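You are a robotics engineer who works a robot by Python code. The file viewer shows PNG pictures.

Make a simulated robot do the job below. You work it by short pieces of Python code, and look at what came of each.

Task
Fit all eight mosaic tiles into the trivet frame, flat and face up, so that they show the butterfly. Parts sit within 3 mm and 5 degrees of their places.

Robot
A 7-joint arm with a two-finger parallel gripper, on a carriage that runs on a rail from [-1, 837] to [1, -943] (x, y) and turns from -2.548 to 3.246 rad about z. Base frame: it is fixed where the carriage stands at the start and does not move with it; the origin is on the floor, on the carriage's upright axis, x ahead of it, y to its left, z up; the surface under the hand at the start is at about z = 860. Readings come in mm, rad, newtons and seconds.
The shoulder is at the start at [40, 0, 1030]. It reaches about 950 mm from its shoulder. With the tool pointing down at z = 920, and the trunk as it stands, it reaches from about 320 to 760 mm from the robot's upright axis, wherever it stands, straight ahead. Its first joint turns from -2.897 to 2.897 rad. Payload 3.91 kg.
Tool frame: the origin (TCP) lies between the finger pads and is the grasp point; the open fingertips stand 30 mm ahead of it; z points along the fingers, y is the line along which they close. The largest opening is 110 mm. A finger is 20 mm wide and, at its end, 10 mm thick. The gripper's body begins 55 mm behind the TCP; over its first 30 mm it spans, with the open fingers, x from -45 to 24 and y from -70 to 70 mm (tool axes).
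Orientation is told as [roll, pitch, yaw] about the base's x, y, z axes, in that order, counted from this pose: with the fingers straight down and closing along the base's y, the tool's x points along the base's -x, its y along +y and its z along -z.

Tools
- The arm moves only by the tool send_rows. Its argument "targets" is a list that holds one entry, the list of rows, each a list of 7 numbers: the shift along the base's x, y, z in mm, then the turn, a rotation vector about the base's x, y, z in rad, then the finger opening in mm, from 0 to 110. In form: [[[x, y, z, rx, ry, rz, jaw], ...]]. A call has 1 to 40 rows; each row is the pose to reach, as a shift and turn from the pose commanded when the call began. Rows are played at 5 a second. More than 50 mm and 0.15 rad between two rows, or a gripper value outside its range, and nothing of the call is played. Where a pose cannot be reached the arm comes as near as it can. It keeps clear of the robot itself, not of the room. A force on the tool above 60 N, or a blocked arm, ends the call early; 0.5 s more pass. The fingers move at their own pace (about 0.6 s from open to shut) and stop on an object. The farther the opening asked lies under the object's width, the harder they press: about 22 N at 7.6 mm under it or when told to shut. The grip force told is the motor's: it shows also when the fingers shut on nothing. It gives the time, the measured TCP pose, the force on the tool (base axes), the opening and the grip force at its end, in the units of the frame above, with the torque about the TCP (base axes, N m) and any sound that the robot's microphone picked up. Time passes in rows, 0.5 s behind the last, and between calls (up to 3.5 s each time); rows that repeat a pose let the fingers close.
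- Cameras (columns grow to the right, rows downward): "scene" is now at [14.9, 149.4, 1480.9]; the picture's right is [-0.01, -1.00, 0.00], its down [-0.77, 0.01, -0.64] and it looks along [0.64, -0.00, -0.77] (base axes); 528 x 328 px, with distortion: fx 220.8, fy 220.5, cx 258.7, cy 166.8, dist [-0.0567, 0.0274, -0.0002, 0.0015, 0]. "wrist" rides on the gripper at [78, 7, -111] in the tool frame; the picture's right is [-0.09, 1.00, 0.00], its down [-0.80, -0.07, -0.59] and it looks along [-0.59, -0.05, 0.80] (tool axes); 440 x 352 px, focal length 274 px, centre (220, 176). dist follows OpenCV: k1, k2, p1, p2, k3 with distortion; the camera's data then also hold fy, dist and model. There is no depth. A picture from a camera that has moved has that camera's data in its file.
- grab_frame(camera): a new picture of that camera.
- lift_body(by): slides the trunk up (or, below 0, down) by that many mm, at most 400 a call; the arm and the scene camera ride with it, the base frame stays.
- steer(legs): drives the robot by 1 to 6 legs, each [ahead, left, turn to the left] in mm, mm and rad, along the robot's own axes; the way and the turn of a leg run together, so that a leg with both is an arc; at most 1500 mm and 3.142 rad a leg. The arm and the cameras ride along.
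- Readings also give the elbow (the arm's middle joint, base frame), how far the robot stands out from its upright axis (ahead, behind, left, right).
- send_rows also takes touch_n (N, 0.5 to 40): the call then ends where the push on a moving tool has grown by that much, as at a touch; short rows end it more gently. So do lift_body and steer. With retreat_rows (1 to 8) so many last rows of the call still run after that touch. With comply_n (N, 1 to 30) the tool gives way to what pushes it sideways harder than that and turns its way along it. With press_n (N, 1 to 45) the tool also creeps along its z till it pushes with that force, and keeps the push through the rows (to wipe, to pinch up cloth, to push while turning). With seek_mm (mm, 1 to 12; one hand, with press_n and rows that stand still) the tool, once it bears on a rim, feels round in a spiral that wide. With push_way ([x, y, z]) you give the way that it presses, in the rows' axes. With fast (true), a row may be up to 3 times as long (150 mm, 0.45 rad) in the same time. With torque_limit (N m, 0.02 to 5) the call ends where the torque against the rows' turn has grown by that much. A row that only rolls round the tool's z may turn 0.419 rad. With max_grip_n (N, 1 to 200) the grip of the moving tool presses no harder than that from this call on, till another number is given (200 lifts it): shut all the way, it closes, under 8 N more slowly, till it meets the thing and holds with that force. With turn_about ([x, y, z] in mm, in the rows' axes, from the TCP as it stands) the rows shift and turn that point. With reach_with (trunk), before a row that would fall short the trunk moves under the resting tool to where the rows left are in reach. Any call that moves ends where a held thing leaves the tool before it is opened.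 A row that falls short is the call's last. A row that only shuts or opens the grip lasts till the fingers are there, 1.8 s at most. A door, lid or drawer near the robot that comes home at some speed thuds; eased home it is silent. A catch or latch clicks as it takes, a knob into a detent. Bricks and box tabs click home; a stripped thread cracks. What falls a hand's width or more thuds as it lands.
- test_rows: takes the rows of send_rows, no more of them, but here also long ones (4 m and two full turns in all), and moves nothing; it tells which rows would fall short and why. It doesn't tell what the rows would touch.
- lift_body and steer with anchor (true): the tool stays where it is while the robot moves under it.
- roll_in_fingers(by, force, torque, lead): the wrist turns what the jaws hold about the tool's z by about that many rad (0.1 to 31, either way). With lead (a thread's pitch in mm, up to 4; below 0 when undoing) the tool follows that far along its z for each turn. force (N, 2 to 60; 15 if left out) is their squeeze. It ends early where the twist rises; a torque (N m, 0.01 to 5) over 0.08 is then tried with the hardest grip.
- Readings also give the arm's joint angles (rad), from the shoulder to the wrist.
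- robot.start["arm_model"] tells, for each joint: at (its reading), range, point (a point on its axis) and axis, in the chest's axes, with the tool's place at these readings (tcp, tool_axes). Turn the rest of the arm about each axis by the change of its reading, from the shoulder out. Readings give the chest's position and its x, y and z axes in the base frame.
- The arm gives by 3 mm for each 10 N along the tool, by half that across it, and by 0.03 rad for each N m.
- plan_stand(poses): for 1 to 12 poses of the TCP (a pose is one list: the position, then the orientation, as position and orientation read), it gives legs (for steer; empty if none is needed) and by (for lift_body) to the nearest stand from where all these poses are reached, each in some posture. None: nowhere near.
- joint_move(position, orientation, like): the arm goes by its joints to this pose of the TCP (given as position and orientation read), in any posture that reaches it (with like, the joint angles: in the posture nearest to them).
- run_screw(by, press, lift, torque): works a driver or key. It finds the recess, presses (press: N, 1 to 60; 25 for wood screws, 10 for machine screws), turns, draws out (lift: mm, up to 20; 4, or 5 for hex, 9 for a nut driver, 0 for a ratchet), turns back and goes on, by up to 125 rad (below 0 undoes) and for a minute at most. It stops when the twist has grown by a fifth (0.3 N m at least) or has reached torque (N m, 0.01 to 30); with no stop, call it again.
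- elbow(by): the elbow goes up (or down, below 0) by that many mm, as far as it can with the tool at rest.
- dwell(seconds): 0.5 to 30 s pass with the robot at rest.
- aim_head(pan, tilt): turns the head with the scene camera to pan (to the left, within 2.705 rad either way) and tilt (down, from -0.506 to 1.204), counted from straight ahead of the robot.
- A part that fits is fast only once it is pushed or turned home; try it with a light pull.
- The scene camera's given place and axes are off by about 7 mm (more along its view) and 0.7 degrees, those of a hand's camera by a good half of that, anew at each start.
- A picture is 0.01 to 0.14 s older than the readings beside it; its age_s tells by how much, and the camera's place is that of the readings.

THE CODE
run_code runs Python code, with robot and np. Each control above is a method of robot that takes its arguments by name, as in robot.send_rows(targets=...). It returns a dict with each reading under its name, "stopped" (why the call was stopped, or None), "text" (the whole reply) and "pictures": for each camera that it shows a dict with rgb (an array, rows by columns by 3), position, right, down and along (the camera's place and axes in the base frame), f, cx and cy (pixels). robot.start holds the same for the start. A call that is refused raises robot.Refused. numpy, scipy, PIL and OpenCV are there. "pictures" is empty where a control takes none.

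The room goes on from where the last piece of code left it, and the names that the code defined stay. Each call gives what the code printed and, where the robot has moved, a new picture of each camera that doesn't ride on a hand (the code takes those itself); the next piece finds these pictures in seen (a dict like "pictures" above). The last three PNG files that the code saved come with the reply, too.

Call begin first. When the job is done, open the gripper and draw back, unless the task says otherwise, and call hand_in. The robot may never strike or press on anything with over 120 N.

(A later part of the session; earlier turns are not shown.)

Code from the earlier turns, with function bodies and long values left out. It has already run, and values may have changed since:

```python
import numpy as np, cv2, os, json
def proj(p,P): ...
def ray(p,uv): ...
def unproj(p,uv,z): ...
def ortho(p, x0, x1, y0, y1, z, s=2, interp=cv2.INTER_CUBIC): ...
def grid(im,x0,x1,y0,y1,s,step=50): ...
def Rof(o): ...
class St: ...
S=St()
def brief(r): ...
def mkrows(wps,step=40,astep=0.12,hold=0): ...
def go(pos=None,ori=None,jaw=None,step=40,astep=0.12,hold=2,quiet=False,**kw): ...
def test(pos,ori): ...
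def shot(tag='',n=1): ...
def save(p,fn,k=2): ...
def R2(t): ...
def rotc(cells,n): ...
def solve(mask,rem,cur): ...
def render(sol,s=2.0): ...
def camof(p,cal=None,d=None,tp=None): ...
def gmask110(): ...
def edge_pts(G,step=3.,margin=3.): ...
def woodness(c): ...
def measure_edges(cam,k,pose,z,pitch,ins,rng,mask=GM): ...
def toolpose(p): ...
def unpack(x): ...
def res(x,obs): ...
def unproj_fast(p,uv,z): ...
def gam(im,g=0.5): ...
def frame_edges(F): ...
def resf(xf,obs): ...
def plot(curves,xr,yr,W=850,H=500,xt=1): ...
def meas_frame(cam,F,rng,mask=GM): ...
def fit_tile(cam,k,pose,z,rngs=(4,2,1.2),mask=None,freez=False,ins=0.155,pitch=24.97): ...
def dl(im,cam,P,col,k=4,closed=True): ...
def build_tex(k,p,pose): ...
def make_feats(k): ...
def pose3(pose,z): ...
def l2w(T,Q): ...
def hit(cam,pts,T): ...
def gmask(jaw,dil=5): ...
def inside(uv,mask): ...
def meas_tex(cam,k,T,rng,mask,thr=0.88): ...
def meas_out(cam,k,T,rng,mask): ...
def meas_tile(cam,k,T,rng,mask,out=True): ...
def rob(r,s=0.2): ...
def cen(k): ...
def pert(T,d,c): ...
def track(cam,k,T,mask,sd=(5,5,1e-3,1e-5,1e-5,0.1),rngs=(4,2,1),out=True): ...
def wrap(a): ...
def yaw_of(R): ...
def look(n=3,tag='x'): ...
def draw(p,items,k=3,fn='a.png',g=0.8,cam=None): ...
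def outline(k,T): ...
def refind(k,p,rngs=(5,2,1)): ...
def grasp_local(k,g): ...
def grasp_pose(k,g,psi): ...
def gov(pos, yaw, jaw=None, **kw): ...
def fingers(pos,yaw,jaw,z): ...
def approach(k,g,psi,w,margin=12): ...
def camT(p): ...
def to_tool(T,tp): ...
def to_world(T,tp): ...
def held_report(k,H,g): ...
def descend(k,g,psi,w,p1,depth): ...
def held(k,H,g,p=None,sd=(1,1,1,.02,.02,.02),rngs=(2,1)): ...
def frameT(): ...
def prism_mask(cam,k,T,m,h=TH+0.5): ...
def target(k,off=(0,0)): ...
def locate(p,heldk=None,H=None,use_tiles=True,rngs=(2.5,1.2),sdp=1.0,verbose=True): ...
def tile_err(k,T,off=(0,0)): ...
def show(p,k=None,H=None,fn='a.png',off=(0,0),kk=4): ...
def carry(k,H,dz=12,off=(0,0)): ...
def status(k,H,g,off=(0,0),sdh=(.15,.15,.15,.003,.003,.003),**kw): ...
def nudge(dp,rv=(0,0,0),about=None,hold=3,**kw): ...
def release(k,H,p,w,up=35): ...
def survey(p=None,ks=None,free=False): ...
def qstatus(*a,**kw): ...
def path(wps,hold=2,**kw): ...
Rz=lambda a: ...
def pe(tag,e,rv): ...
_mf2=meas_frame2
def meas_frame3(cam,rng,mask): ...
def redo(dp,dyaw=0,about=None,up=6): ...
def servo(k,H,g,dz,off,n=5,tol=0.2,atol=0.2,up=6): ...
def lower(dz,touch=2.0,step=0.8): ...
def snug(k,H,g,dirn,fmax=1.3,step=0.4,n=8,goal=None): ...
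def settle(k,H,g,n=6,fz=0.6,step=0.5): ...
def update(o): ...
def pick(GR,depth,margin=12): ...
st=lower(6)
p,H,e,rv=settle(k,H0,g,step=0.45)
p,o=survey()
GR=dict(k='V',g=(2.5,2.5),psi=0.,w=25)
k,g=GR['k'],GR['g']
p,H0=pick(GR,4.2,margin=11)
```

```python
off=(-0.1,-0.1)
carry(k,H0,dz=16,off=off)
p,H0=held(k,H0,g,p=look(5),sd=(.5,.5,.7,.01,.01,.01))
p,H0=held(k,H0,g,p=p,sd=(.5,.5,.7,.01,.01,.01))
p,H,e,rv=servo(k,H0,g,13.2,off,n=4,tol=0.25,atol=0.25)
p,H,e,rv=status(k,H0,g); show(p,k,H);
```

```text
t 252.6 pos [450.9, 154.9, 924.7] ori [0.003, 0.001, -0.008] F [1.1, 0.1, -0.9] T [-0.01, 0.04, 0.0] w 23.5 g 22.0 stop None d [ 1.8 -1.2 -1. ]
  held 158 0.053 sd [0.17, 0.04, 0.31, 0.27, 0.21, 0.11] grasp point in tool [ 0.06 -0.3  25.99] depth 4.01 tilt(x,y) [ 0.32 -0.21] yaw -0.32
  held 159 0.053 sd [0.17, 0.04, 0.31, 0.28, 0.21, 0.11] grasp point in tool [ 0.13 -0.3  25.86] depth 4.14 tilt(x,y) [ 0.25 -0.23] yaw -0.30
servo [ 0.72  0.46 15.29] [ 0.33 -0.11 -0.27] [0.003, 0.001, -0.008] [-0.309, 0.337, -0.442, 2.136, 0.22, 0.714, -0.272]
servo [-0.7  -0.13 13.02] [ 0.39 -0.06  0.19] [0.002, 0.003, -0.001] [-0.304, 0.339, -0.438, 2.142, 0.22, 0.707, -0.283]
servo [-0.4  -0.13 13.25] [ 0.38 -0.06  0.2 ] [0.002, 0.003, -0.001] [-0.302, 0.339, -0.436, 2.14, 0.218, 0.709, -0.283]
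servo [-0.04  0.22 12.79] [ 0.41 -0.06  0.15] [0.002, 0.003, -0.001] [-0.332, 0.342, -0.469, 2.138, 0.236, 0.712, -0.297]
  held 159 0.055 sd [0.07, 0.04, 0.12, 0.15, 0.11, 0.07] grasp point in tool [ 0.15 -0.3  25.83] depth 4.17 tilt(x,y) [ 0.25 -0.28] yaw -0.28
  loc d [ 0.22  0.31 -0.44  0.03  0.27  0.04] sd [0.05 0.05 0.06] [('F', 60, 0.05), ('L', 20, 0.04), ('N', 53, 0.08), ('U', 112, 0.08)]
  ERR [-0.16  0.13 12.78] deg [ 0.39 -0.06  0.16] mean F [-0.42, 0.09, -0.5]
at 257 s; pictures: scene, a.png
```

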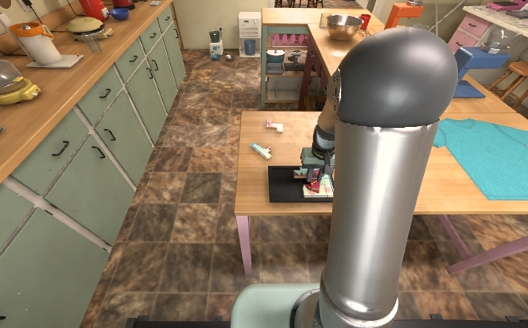

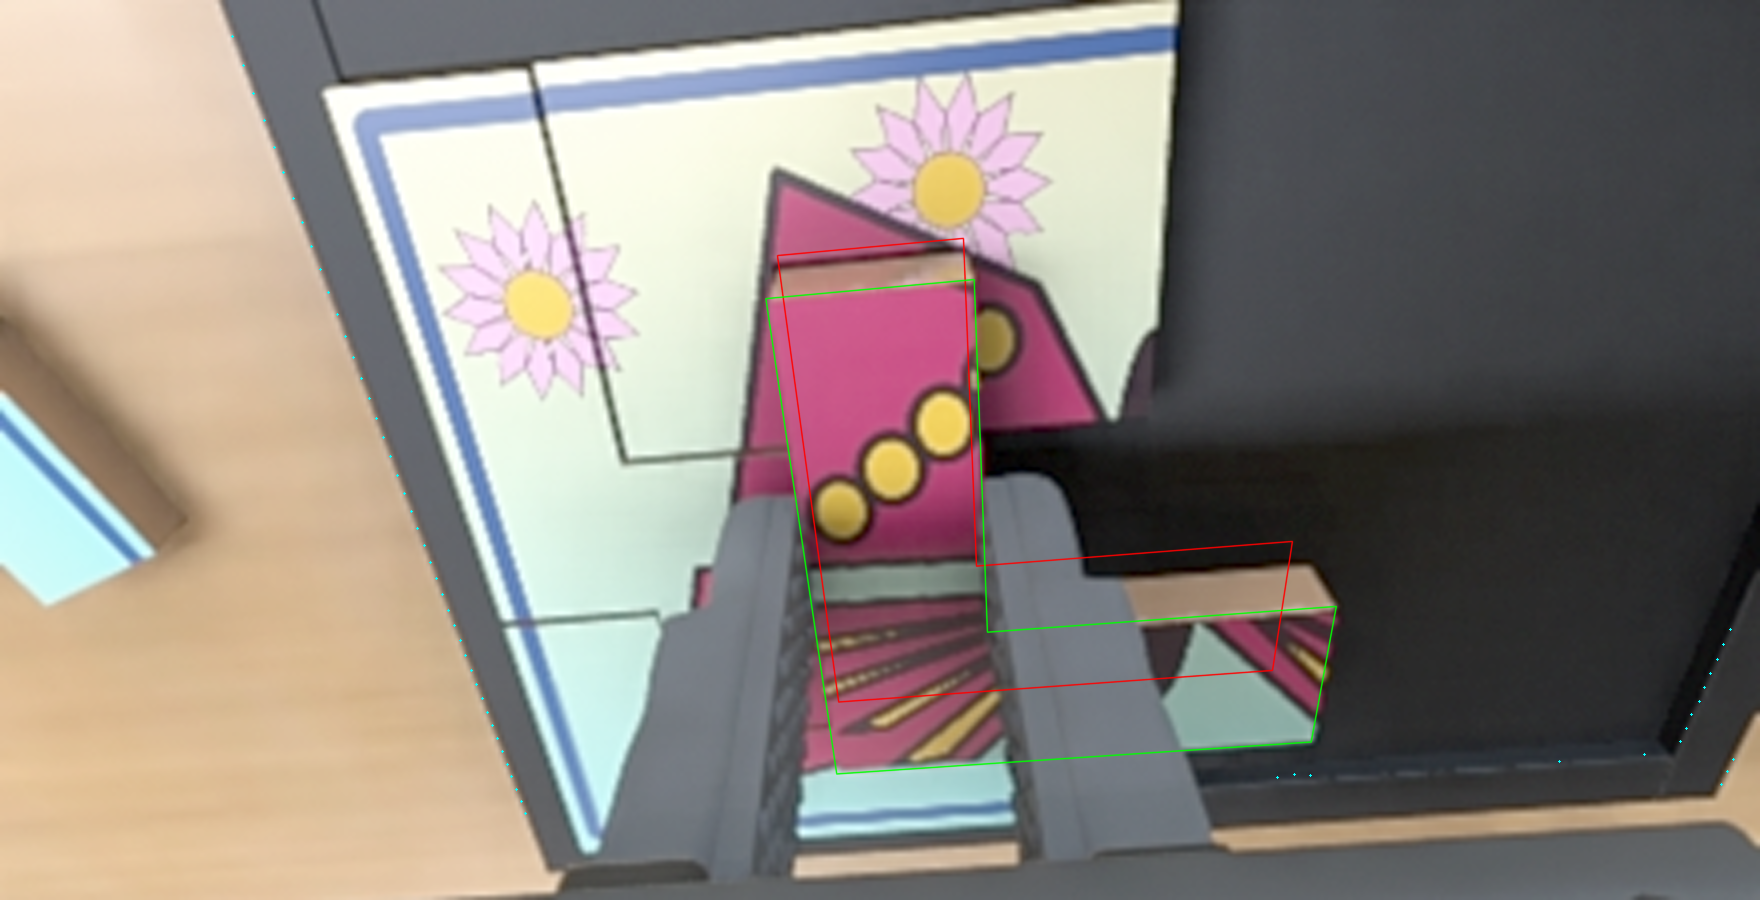

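```python
st=lower(3.5,step=0.7); p,H,e,rv=status(k,H0,g); show(p,k,H);
```

```text
held 165 0.056 sd [0.07, 0.04, 0.12, 0.15, 0.11, 0.06] grasp point in tool [ 0.18 -0.3  25.79] depth 4.21 tilt(x,y) [ 0.28 -0.24] yaw -0.26
  loc d [ 0.77  0.92 -0.58  0.3   0.09 -0.59] sd [0.05 0.05 0.06] [('F', 61, 0.07), ('L', 19, 0.06), ('N', 53, 0.08), ('U', 114, 0.08)]
  ERR [-0.24  0.11  9.3 ] deg [ 0.35 -0.09  0.13] mean F [0.21, -0.23, -0.83]
at 259 s; pictures: scene, a.png
```

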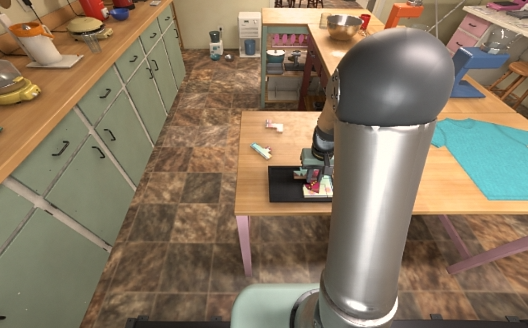

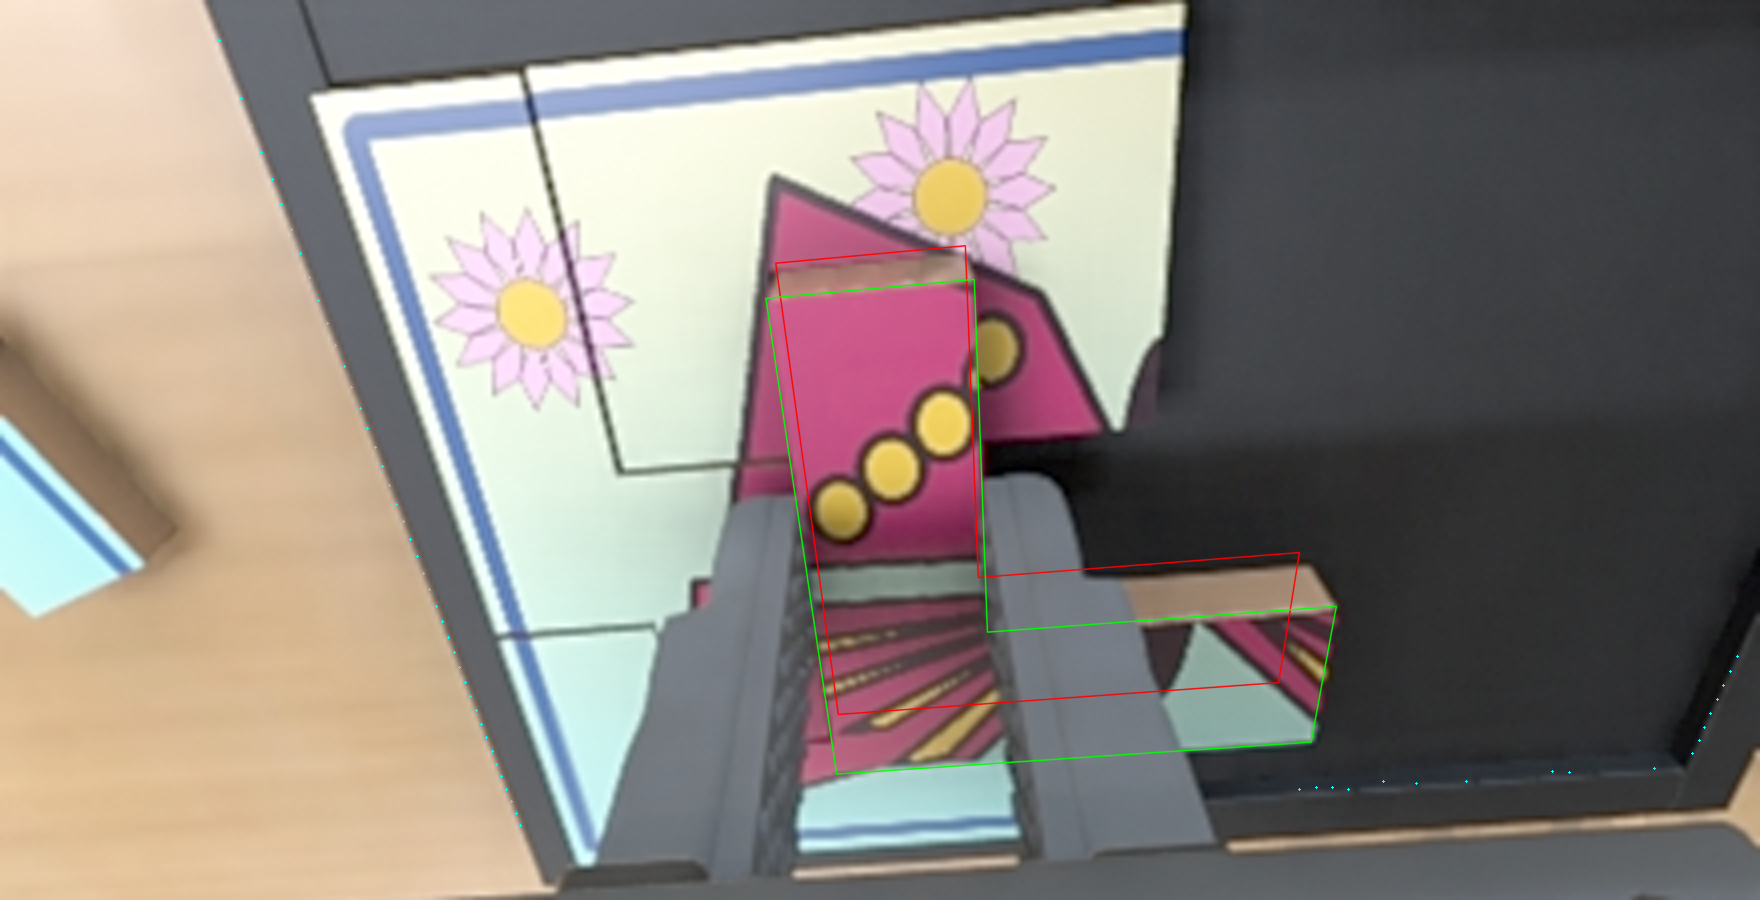

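```python
st=lower(4.0,step=0.7); p,H,e,rv=status(k,H0,g)
p,H,e,rv=snug(k,H0,g,(1,-1),goal=np.array([0.3,-0.7]),step=0.3,n=6)
p,H,e,rv=status(k,H0,g)
```

```text
held 159 0.054 sd [0.07, 0.04, 0.12, 0.15, 0.11, 0.07] grasp point in tool [ 0.15 -0.31 25.84] depth 4.16 tilt(x,y) [ 0.27 -0.23] yaw -0.29
  loc d [ 0.41  0.27 -0.36  0.9   0.03 -0.65] sd [0.05 0.05 0.08] [('F', 60, 0.08), ('L', 10, 0.09), ('N', 52, 0.08), ('U', 112, 0.09)]
  ERR [-0.18  0.02  5.68] deg [ 0.4  -0.11  0.15] mean F [-0.5, -0.4, -0.59]
  snug [-0.18  0.02  5.59] [ 0.37 -0.1   0.15] [ 0.16  0.04 -0.48] [0.0, 0.02, 0.01]
  snug [ 0.59 -0.72  5.91] [ 0.31 -0.15  0.15] [ 0.02  0.09 -0.8 ] [0.03, 0.02, -0.02]
  held 162 0.055 sd [0.07, 0.04, 0.12, 0.15, 0.11, 0.07] grasp point in tool [ 0.2  -0.3  25.77] depth 4.23 tilt(x,y) [ 0.3 -0.2] yaw -0.24
  loc d [ 0.34  0.2  -0.48  0.3   0.42  0.1 ] sd [0.05 0.05 0.09] [('F', 54, 0.05), ('L', 15, 0.05), ('N', 53, 0.11), ('U', 113, 0.06)]
  ERR [ 0.59 -0.71  5.92] deg [ 0.3  -0.15  0.15] mean F [0.02, 0.09, -0.8]
at 263 s; pictures: scene
```

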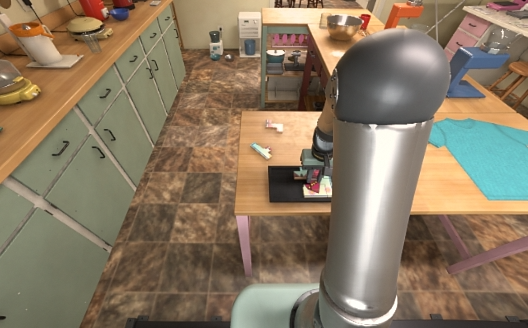

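```python
st=lower(1.0,step=0.5); p,H,e,rv=status(k,H0,g)
release(k,H,p,25,up=45); print(S.last['text'][-200:])
gov([450,150,975],0.,hold=3); p,o=survey(); update(o); survey(p,['V'],free=True); show(p);
```

```text
held 163 0.058 sd [0.07, 0.04, 0.12, 0.15, 0.11, 0.07] grasp point in tool [ 0.2  -0.3  25.77] depth 4.23 tilt(x,y) [ 0.3 -0.2] yaw -0.24
  loc d [ 0.41  0.43 -0.18  0.39  0.32 -0.01] sd [0.05 0.05 0.09] [('F', 55, 0.06), ('L', 11, 0.04), ('N', 53, 0.12), ('U', 114, 0.06)]
  ERR [ 0.66 -0.22  5.64] deg [ 0.31 -0.16  0.14] mean F [-0.16, -0.33, -0.44]
t 265.5 pos [450.1, 154.4, 915.2] ori [0.002, 0.001, -0.009] F [-0.3, 0.0, 0.1] T [0.01, -0.01, 0.0] w 30.3 g 0.1 stop None d [ 0.5 -0.8  0. ]
t 267.9 pos [449.5, 154.7, 959.1] ori [0.002, 0.003, -0.009] F [0.0, -0.3, 0.3] T [0.0, 0.02, -0.05] w 99.6 g 0.1 stop None d [-0.1 -0.5 -1.1]
.7, 0.001]
stands out: [505.0, 209.0, 860.0, 1341.0]
chest position: [-0.2, 187.6, 1030.4]
chest axes: [[1.0, -0.0014, 0.0001], [0.0014, 1.0, 0.0], [-0.0001, 0.0, 1.0]]
head pan, tilt: [-0.007, 0.871]
t 268.8 pos [451.3, 149.9, 973.0] ori [0.001, 0.004, 0.0] F [0.3, 0.5, 0.3] T [-0.01, 0.03, 0.02] w 99.6 g 0.0 stop None d [ 1.3 -0.1 -2. ]
  loc d [ 0.57  0.27 -0.35 -0.01  0.55 -0.24] sd [0.1  0.09 0.06] [('F', 154, 0.05)]
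   L err [ 0.33 -0.66 -0.  ] deg [ 0.   -0.    0.07] 104 0.055 sd [0.03, 0.04, 0.0, 0.0, 0.0, 0.06]
   N err [-0.12 -0.53 -0.  ] deg [-0.   0.  -0.4] 111 0.065 sd [0.03, 0.03, 0.0, 0.0, 0.0, 0.06]
   U err [-0.44 -0.3  -0.  ] deg [-0.    0.    0.05] 110 0.072 sd [0.03, 0.04, 0.0, 0.0, 0.0, 0.08]
   V err [ 0.17 -0.65 -0.  ] deg [-0.    0.   -0.46] 221 0.063 sd [0.02, 0.03, 0.0, 0.0, 0.0, 0.05]
  loc d [ 0.57  0.27 -0.35 -0.01  0.55 -0.24] sd [0.1  0.09 0.06] [('F', 154, 0.05)]
   V err [ 0.51 -0.54 -0.88] deg [-0.05  0.06 -0.38] 219 0.049 sd [0.19, 0.05, 0.47, 0.34, 0.29, 0.11]
at 269 s; pictures: scene, a.png
```

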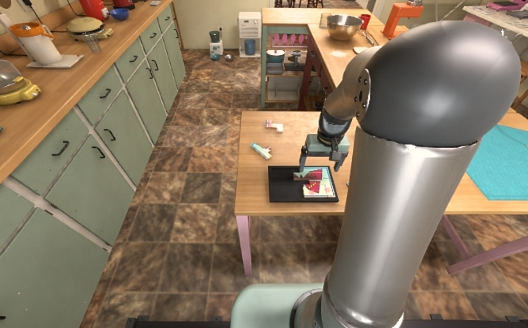

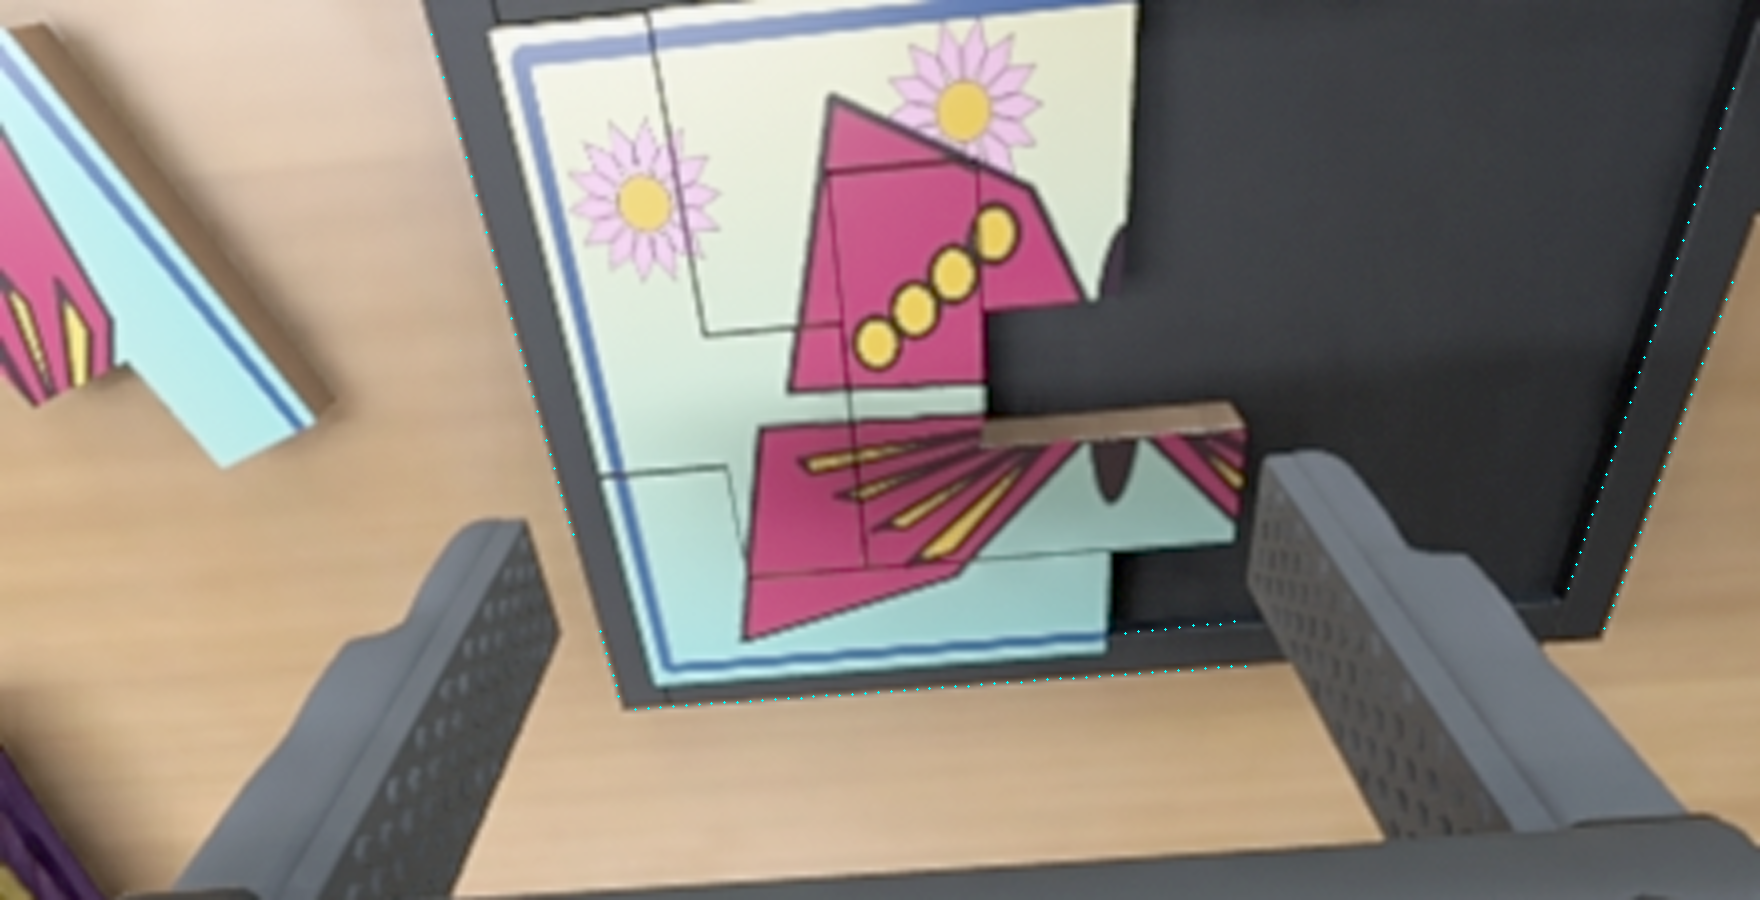

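```python
GR=dict(k='Z',g=(1.5,4.5),psi=0.,w=25); k,g=GR['k'],GR['g']
xy,yaw=grasp_pose(k,g,0.); print(test([*xy,897],[0,0,yaw]))
p,H0=pick(GR,4.0,margin=11)
```

```text
every row is in reach
grasp [755.3 270.7] 85.7
t 272.0 pos [755.0, 268.5, 959.2] ori [0.002, -0.001, 1.493] F [-0.3, 0.0, 0.4] T [-0.01, -0.01, 0.0] w 99.6 g 0.1 stop None d [-0.3 -2.2 -0.8]
Z seen [ 7.1591e+02  2.3621e+02 -7.5000e-02] 236 0.063 [0.82, 0.02, -0.0, -0.0, 0.0, -0.0]
t 273.3 pos [756.0, 271.8, 914.0] ori [0.002, -0.001, 1.493] F [0.4, 0.4, 0.5] T [-0.02, 0.02, -0.01] w 36.2 g 0.2 stop None d [ 0.6  0.2 -1. ]
Z seen [ 7.15599e+02  2.36508e+02 -7.40000e-02] 188 0.056 [-0.33, 0.32, -0.0, -0.0, 0.0, 0.04]
tool - grasp [0.05 0.22] -0.15
t 274.2 pos [754.9, 271.2, 904.3] ori [0.002, -0.001, 1.493] F [0.0, -0.4, 0.1] T [0.02, 0.03, 0.02] w 36.2 g 0.2 stop None d [-0.4 -0.2 -0.6]
{'n': 179, 'med': 0.053, 'd': [-0.8, -0.1, 0.05, 0.0, 0.01, -0.03], 'sd': [0.03, 0.06, 0.12, 0.05, 0.06, 0.06]} grasp point in tool [ 0.39  0.29 32.55] depth -2.55 tilt(x,y) [-0.02  0.12] yaw -0.14
t 275.3 pos [756.7, 271.4, 897.5] ori [0.002, -0.001, 1.493] F [-0.2, -1.0, -0.1] T [0.03, -0.01, 0.01] w 36.2 g 0.0 stop None d [ 1.7  0.3 -0.8]
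{'n': 173, 'med': 0.054, 'd': [-0.28, -0.44, 0.54, -0.01, 0.01, -0.02], 'sd': [0.03, 0.06, 0.11, 0.05, 0.06, 0.06]} grasp point in tool [ 0.41  0.23 25.39] depth 4.61 tilt(x,y) [-0.02  0.1 ] yaw -0.15
grasp point in tool [ 0.37  0.27 25.47] depth 4.53 tilt(x,y) [-0.01  0.1 ] yaw -0.15
t 277.8 pos [754.8, 271.3, 897.5] ori [-0.003, 0.0, 1.5] F [0.9, -0.1, -0.2] T [-0.02, -0.04, -0.03] w 23.5 g 21.4 stop None d [ 0.   0.5 -1.3]
  held 153 0.053 sd [0.08, 0.03, 0.16, 0.22, 0.14, 0.08] grasp point in tool [ 0.08 -0.35 25.54] depth 4.46 tilt(x,y) [-0.05 -0.01] yaw 0.20
t 279.1 pos [754.7, 271.0, 913.5] ori [-0.005, 0.0, 1.5] F [0.6, 0.5, -0.9] T [-0.02, -0.02, -0.01] w 23.5 g 22.3 stop None d [-0.1  0.2 -0.3]
  held 153 0.046 sd [0.09, 0.03, 0.19, 0.31, 0.17, 0.09] grasp point in tool [ 0.04 -0.35 25.61] depth 4.39 tilt(x,y) [-0.  -0.1] yaw 0.18
at 279 s; pictures: scene, a.png, b.png
```

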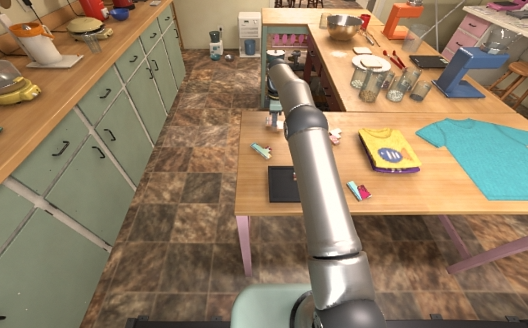

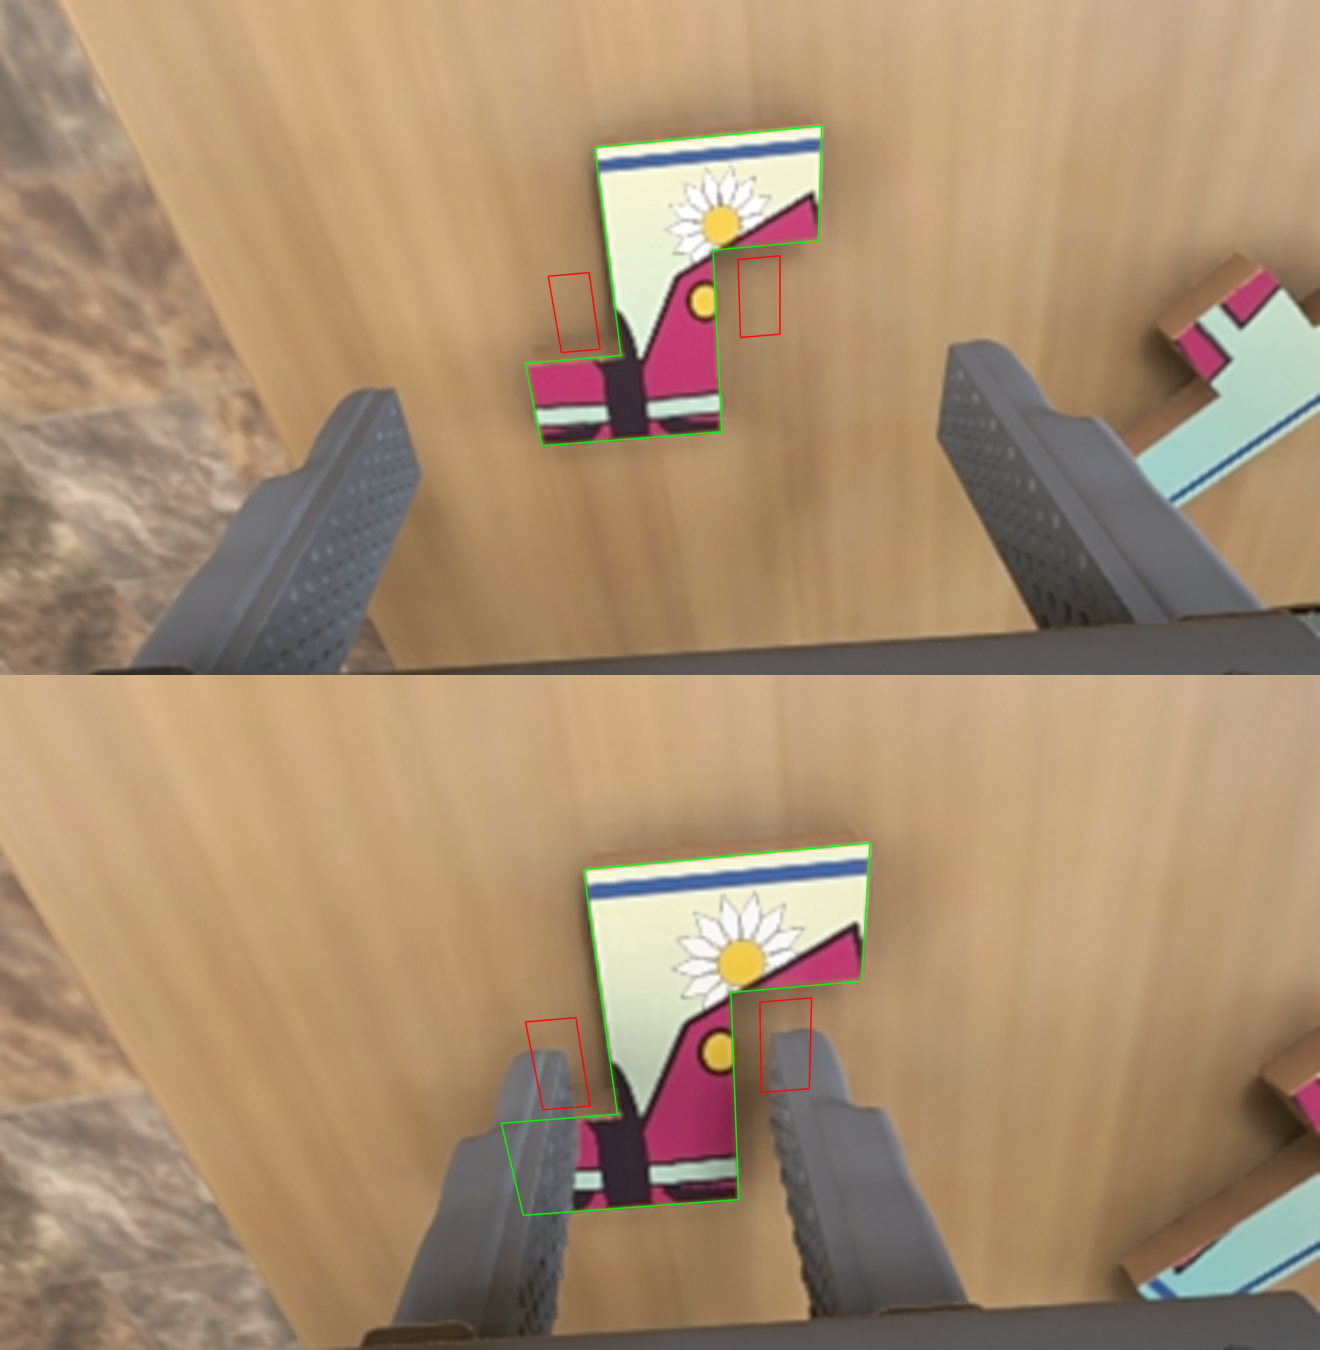

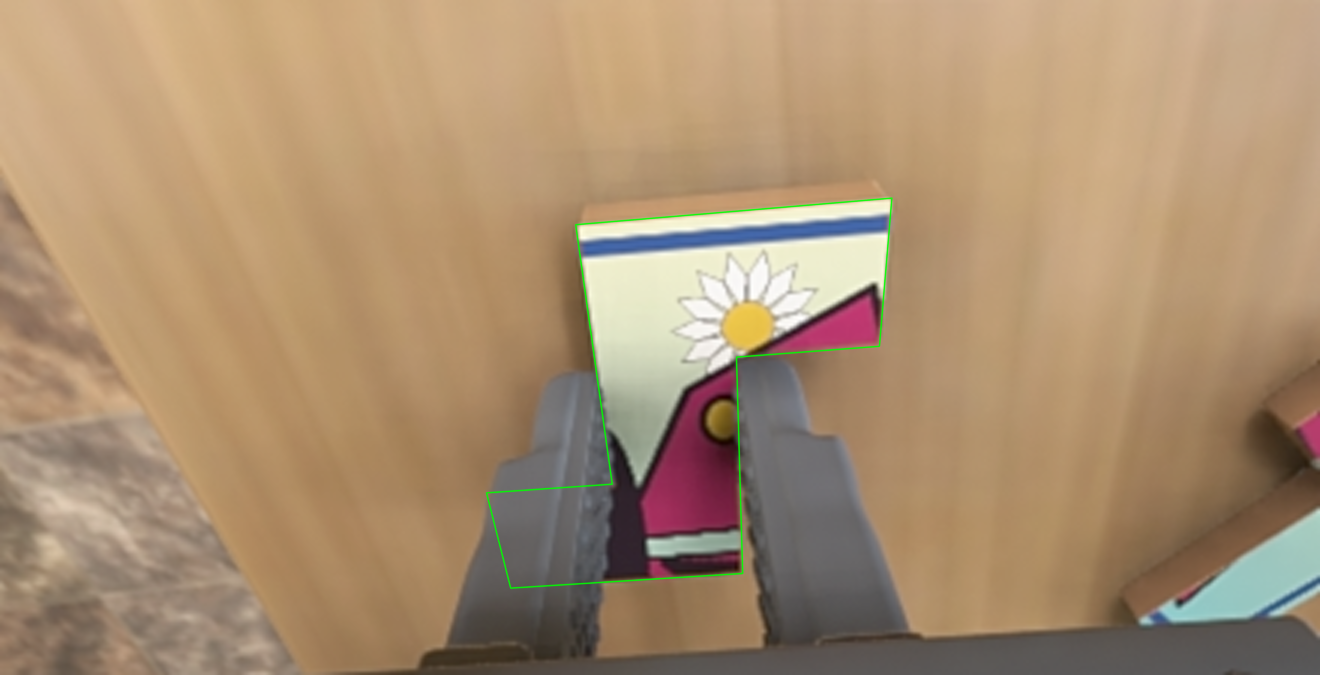

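```python
off=(-0.1,1.0)
carry(k,H0,dz=16,off=off)
p,H0=held(k,H0,g,p=look(5),sd=(.3,.3,.3,.005,.005,.01))
p,H,e,rv=servo(k,H0,g,13.2,off,n=5,tol=0.35,atol=0.3)
if abs(e[0])<0.45 and e[1]>-1:
    st=lower(e[2]-9,step=0.7); p,H,e,rv=status(k,H0,g)
show(p,k,H);
```

```text
t 284.9 pos [424.0, 206.8, 925.5] ori [0.001, 0.003, 0.003] F [0.5, 1.1, -0.9] T [0.01, 0.01, 0.0] w 23.5 g 21.8 stop None d [-0.1 -0.4  0.2]
  held 131 0.046 sd [0.1, 0.03, 0.2, 0.23, 0.17, 0.09] grasp point in tool [ 0.05 -0.38 25.56] depth 4.44 tilt(x,y) [-0.09 -0.17] yaw 0.09
servo [-0.29  1.21 16.36] [ 0.26  0.33 -0.01] [0.001, 0.003, 0.003] [-0.478, 0.278, -0.475, 2.218, 0.201, 0.689, -0.141]
servo [ 0.77 -0.03 12.22] [0.25 0.31 0.02] [0.001, 0.003, 0.003] [-0.469, 0.29, -0.469, 2.218, 0.209, 0.679, -0.152]
servo [-0.2  -1.01 11.98] [0.24 0.35 0.03] [0.001, 0.003, 0.003] [-0.466, 0.288, -0.469, 2.222, 0.208, 0.677, -0.154]
servo [ 0.1  -0.45 13.24] [ 0.26  0.31 -0.01] [0.001, 0.003, 0.003] [-0.468, 0.284, -0.468, 2.22, 0.204, 0.681, -0.15]
servo [ 0.29 -0.55 13.23] [ 0.25  0.32 -0.01] [0.001, 0.003, 0.003] [-0.464, 0.284, -0.466, 2.218, 0.204, 0.681, -0.148]
servo [ 0.4   0.1  12.71] [ 0.26  0.31 -0.01] [0.001, 0.003, 0.003] [-0.464, 0.286, -0.464, 2.218, 0.204, 0.679, -0.148]
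  held 132 0.046 sd [0.06, 0.03, 0.11, 0.16, 0.11, 0.07] grasp point in tool [ 0.06 -0.39 25.54] depth 4.46 tilt(x,y) [-0.1  -0.19] yaw 0.07
  loc d [ 0.71 -0.01 -1.02 -0.14  0.24 -0.5 ] sd [0.04 0.05 0.03] [('F', 110, 0.04), ('L', 10, 0.03), ('N', 111, 0.09), ('U', 102, 0.06), ('V', 63, 0.07)]
  ERR [0.25 1.67 8.89] deg [0.25 0.33 0.01] mean F [0.33, 0.05, -0.81]
at 294 s; pictures: scene, a.png
```

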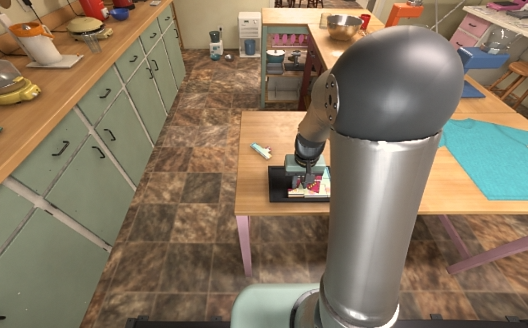

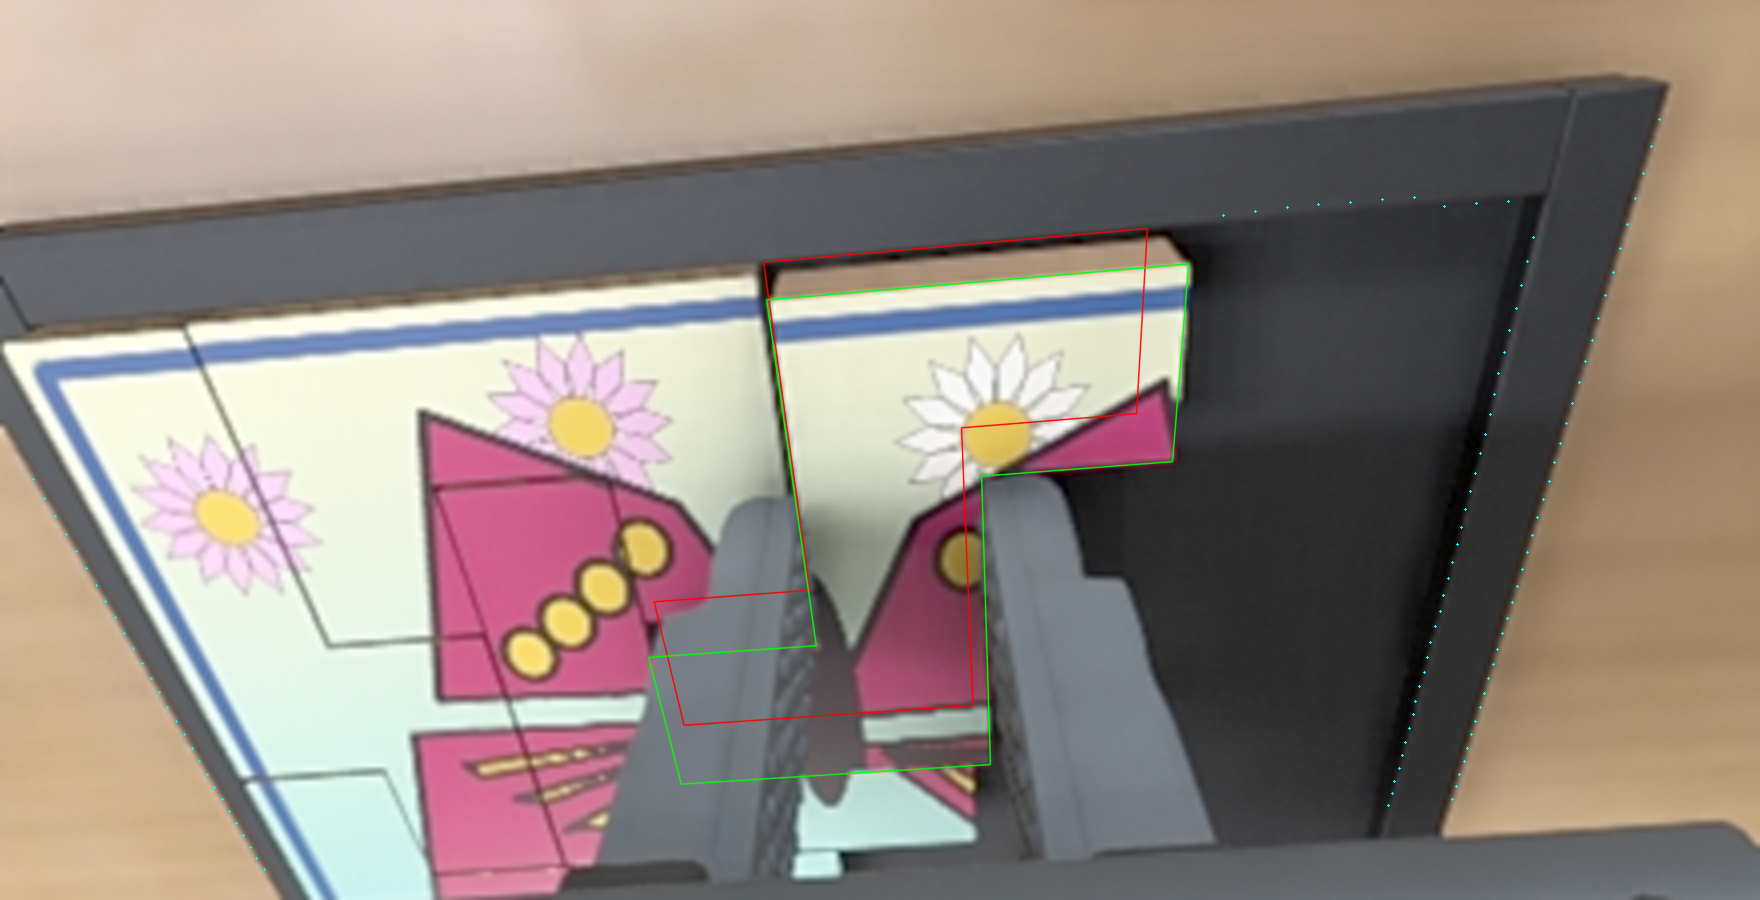

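```python
st=lower(3.0,step=0.7); p,H,e,rv=status(k,H0,g)
nudge([-0.2,-1.2,0],quiet=True)
p,H,e,rv=snug(k,H0,g,(0,-1),goal=np.array([0,-1.1]),step=0.4,n=8)
```

```text
held 131 0.049 sd [0.06, 0.03, 0.11, 0.16, 0.11, 0.07] grasp point in tool [ 0.07 -0.39 25.54] depth 4.46 tilt(x,y) [-0.1  -0.19] yaw 0.07
  loc d [ 0.47  0.39 -0.37 -0.16  0.27  0.31] sd [0.04 0.05 0.03] [('F', 103, 0.04), ('L', 8, 0.04), ('N', 111, 0.08), ('U', 100, 0.06), ('V', 71, 0.08)]
  ERR [-0.38  1.64  6.47] deg [0.25 0.3  0.06] mean F [-0.04, 0.38, -0.77]
  snug [-0.48  0.15  6.65] [0.24 0.32 0.04] [ 0.14 -0.11 -0.78] [0.0, -0.04, 0.01]
  snug [-0.46 -0.86  6.41] [0.24 0.33 0.02] [-0.53  0.16 -0.66] [-0.02, 0.01, 0.02]
  snug [-0.44 -0.85  6.42] [0.24 0.33 0.01] [-0.27 -0.27 -0.77] [-0.03, 0.01, -0.04]
  snug [ 0.54 -0.87  6.2 ] [0.25 0.31 0.03] [ 0.06  0.14 -0.71] [0.01, 0.02, -0.02]
  snug [-0.37 -1.7   6.74] [0.17 0.27 0.01] [ 0.24  0.15 -0.69] [0.0, -0.01, 0.01]
at 303 s; pictures: scene
```

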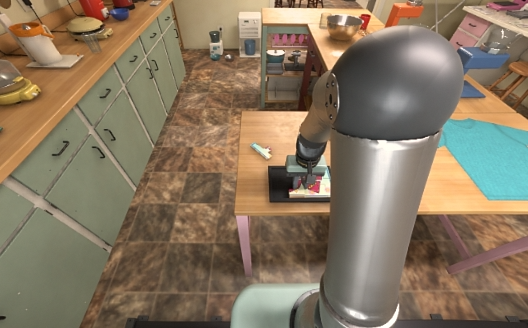

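```python
nudge([0.1,0.5,-1.5],quiet=True,hold=4); p,H,e,rv=status(k,H0,g,use_tiles=False)
```

```text
held 131 0.048 sd [0.06, 0.03, 0.11, 0.16, 0.11, 0.07] grasp point in tool [ 0.07 -0.39 25.54] depth 4.46 tilt(x,y) [-0.1  -0.19] yaw 0.06
  loc d [ 0.61 -0.16 -0.58  0.11  0.36 -0.22] sd [0.14 0.08 0.04] [('F', 102, 0.03)]
  ERR [ 0.37 -1.84  4.81] deg [0.24 0.31 0.03] mean F [-0.05, 0.3, -0.62]
at 304 s; pictures: scene
```

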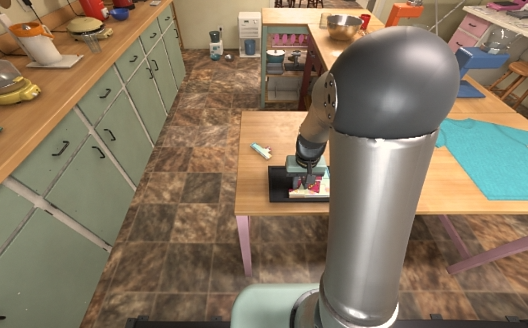

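```python
for i in range(4):
    nudge([-0.08,0.35,0],quiet=True,hold=4); p,H,e,rv=qstatus(k,H0,g,use_tiles=False); pe('z',e,rv); print(S.last['mean force'])
    if e[1]>-1.3: break
if e[0]>-0.5:
    release(k,H,p,25,up=45)
    gov([450,190,985],0.,hold=3); p,o=survey(); update(o); survey(p,['Z'],free=True); show(p);
```

```text
z [-1.23 -0.79  4.59] [0.23 0.31 0.03] [0.001, 0.003, 0.003] [-0.45, 0.302, -0.456, 2.227, 0.218, 0.656, -0.166]
[0.09, -0.02, -0.48]
at 306 s; pictures: scene
```

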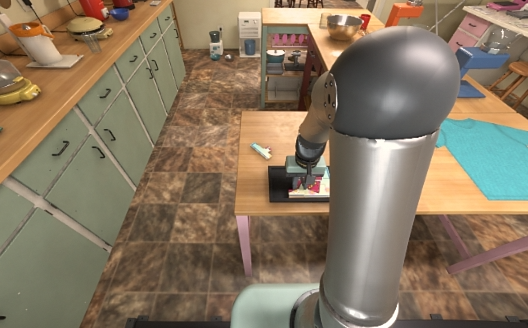

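```python
for i in range(8):
    nudge([0.3*np.sign(0.0-e[0]),0,0],quiet=True,hold=4); p,H,e,rv=qstatus(k,H0,g,use_tiles=False); pe('z',e,rv); print(S.last['mean force'])
    if -0.4<e[0]<0.5: break
p,H,e,rv=status(k,H0,g); show(p,k,H);
```

```text
z [ 0.19 -0.79  5.38] [0.23 0.29 0.03] [0.001, 0.003, 0.003] [-0.452, 0.3, -0.456, 2.227, 0.216, 0.658, -0.164]
[-0.16, -0.08, -0.6]
  held 131 0.046 sd [0.06, 0.03, 0.11, 0.16, 0.11, 0.07] grasp point in tool [ 0.07 -0.39 25.54] depth 4.46 tilt(x,y) [-0.1  -0.19] yaw 0.06
  loc d [ 0.57  0.44 -0.32 -1.13  0.06 -0.66] sd [0.04 0.05 0.03] [('F', 107, 0.04), ('L', 8, 0.05), ('N', 111, 0.11), ('U', 94, 0.13), ('V', 64, 0.15)]
  ERR [-0.27 -0.66  5.35] deg [0.16 0.27 0.01] mean F [-0.16, -0.08, -0.6]
at 307 s; pictures: scene, a.png
```

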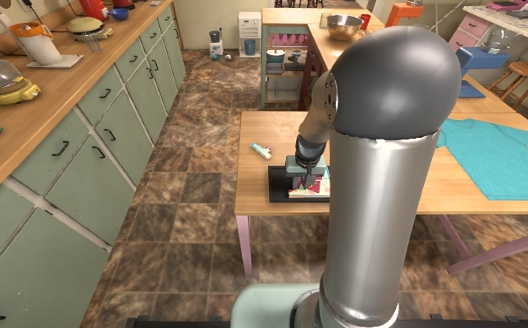

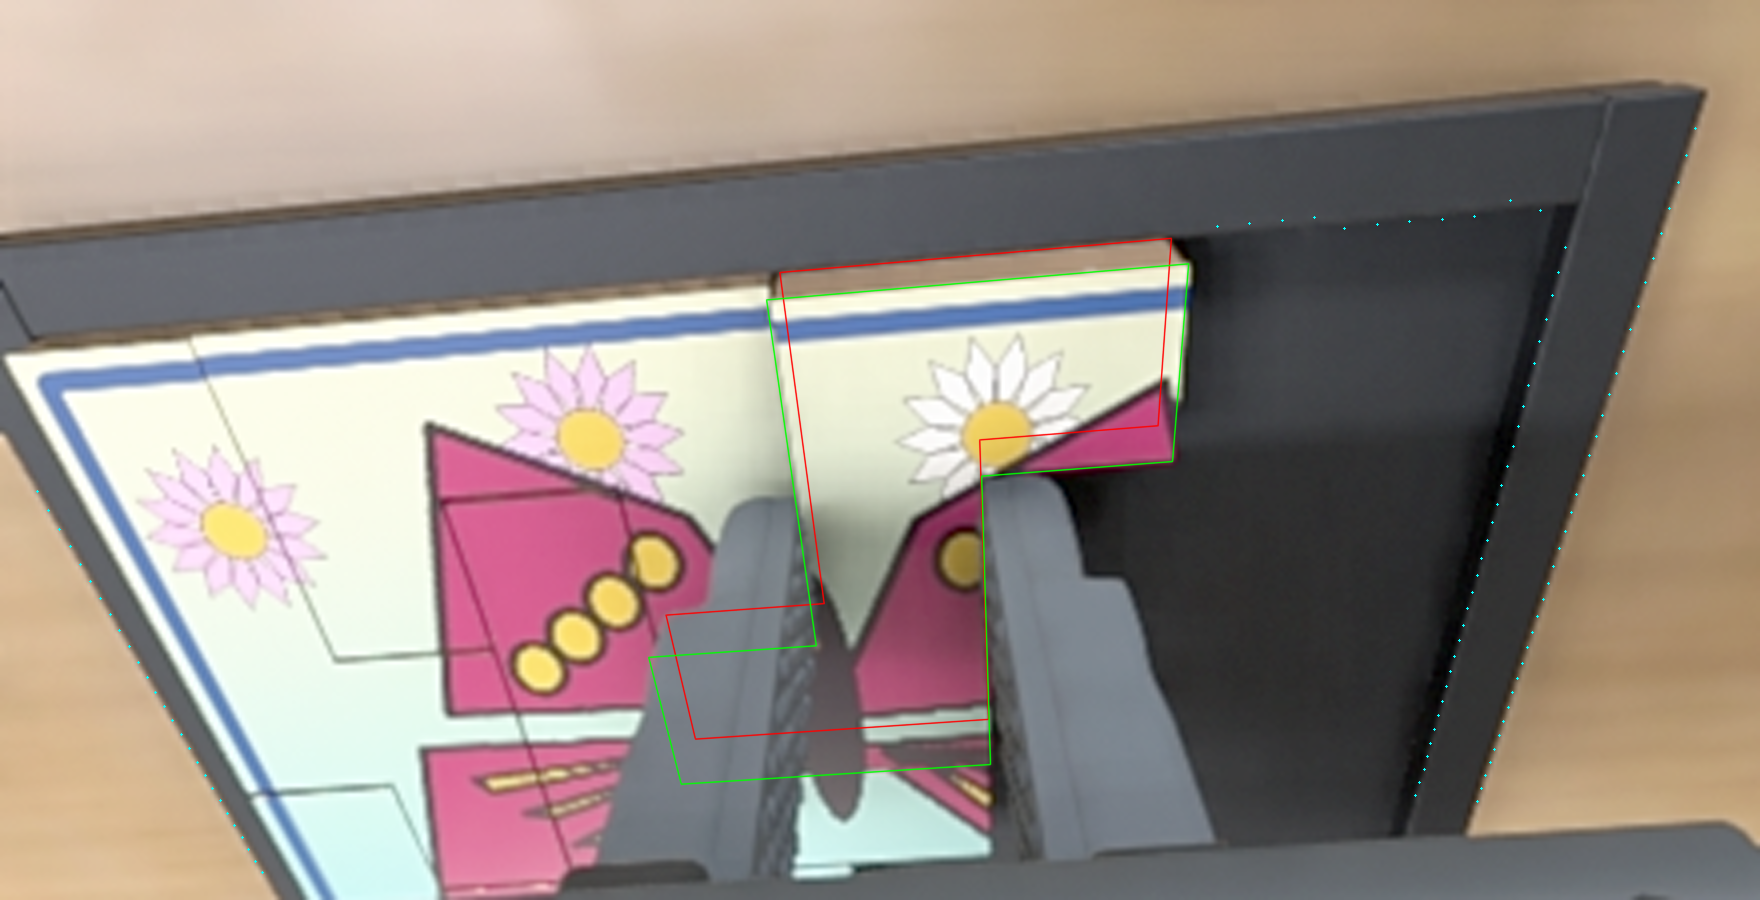

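```python
meas_frame2=_mf2
release(k,H,p,25,up=45)
gov([450,190,985],0.,hold=3); p,o=survey(); update(o); survey(p,['Z'],free=True); show(p);
```

```text
t 307.8 pos [423.7, 203.4, 914.9] ori [0.001, 0.003, 0.003] F [-0.7, 0.6, 1.2] T [-0.01, 0.0, 0.0] w 30.6 g 0.1 stop None d [-0.2 -1.5 -0.3]
t 310.0 pos [423.1, 204.3, 959.6] ori [0.001, 0.002, 0.003] F [-0.5, -0.3, 0.2] T [0.0, 0.02, -0.03] w 99.5 g 0.0 stop None d [-0.8 -0.6 -0.6]
t 310.9 pos [447.5, 191.7, 983.2] ori [0.001, 0.002, 0.003] F [1.1, -0.7, -1.1] T [-0.03, -0.03, 0.01] w 99.5 g 0.1 stop None d [-2.5  1.7 -1.8]
  loc d [-0.2   0.25  0.34  0.19  0.59 -0.36] sd [0.11 0.09 0.05] [('F', 168, 0.07)]
   L err [ 0.32 -0.63 -0.  ] deg [ 0.   -0.    0.08] 65 0.06 sd [0.04, 0.14, 0.0, 0.0, 0.0, 0.08]
   N err [-0.18 -0.55 -0.  ] deg [-0.    0.   -0.43] 111 0.057 sd [0.03, 0.03, 0.0, 0.0, 0.0, 0.06]
   U err [-0.46 -0.83 -0.  ] deg [-0.    0.    0.08] 123 0.069 sd [0.03, 0.03, 0.0, 0.0, 0.0, 0.07]
   V err [ 0.08 -0.92 -0.  ] deg [-0.    0.   -0.09] 223 0.06 sd [0.02, 0.03, 0.0, 0.0, 0.0, 0.05]
   Z err [ 0.19 -0.39 -0.  ] deg [ 0.    0.   -1.19] 153 0.091 sd [0.02, 0.03, 0.0, 0.0, 0.0, 0.05]
  loc d [-0.2   0.25  0.34  0.19  0.59 -0.36] sd [0.11 0.09 0.05] [('F', 168, 0.07)]
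   Z err [ 0.64 -0.39 -1.41] deg [ 0.09  0.31 -0.98] 156 0.037 sd [0.1, 0.05, 0.48, 0.45, 0.54, 0.13]
at 311 s; pictures: scene, a.png
```

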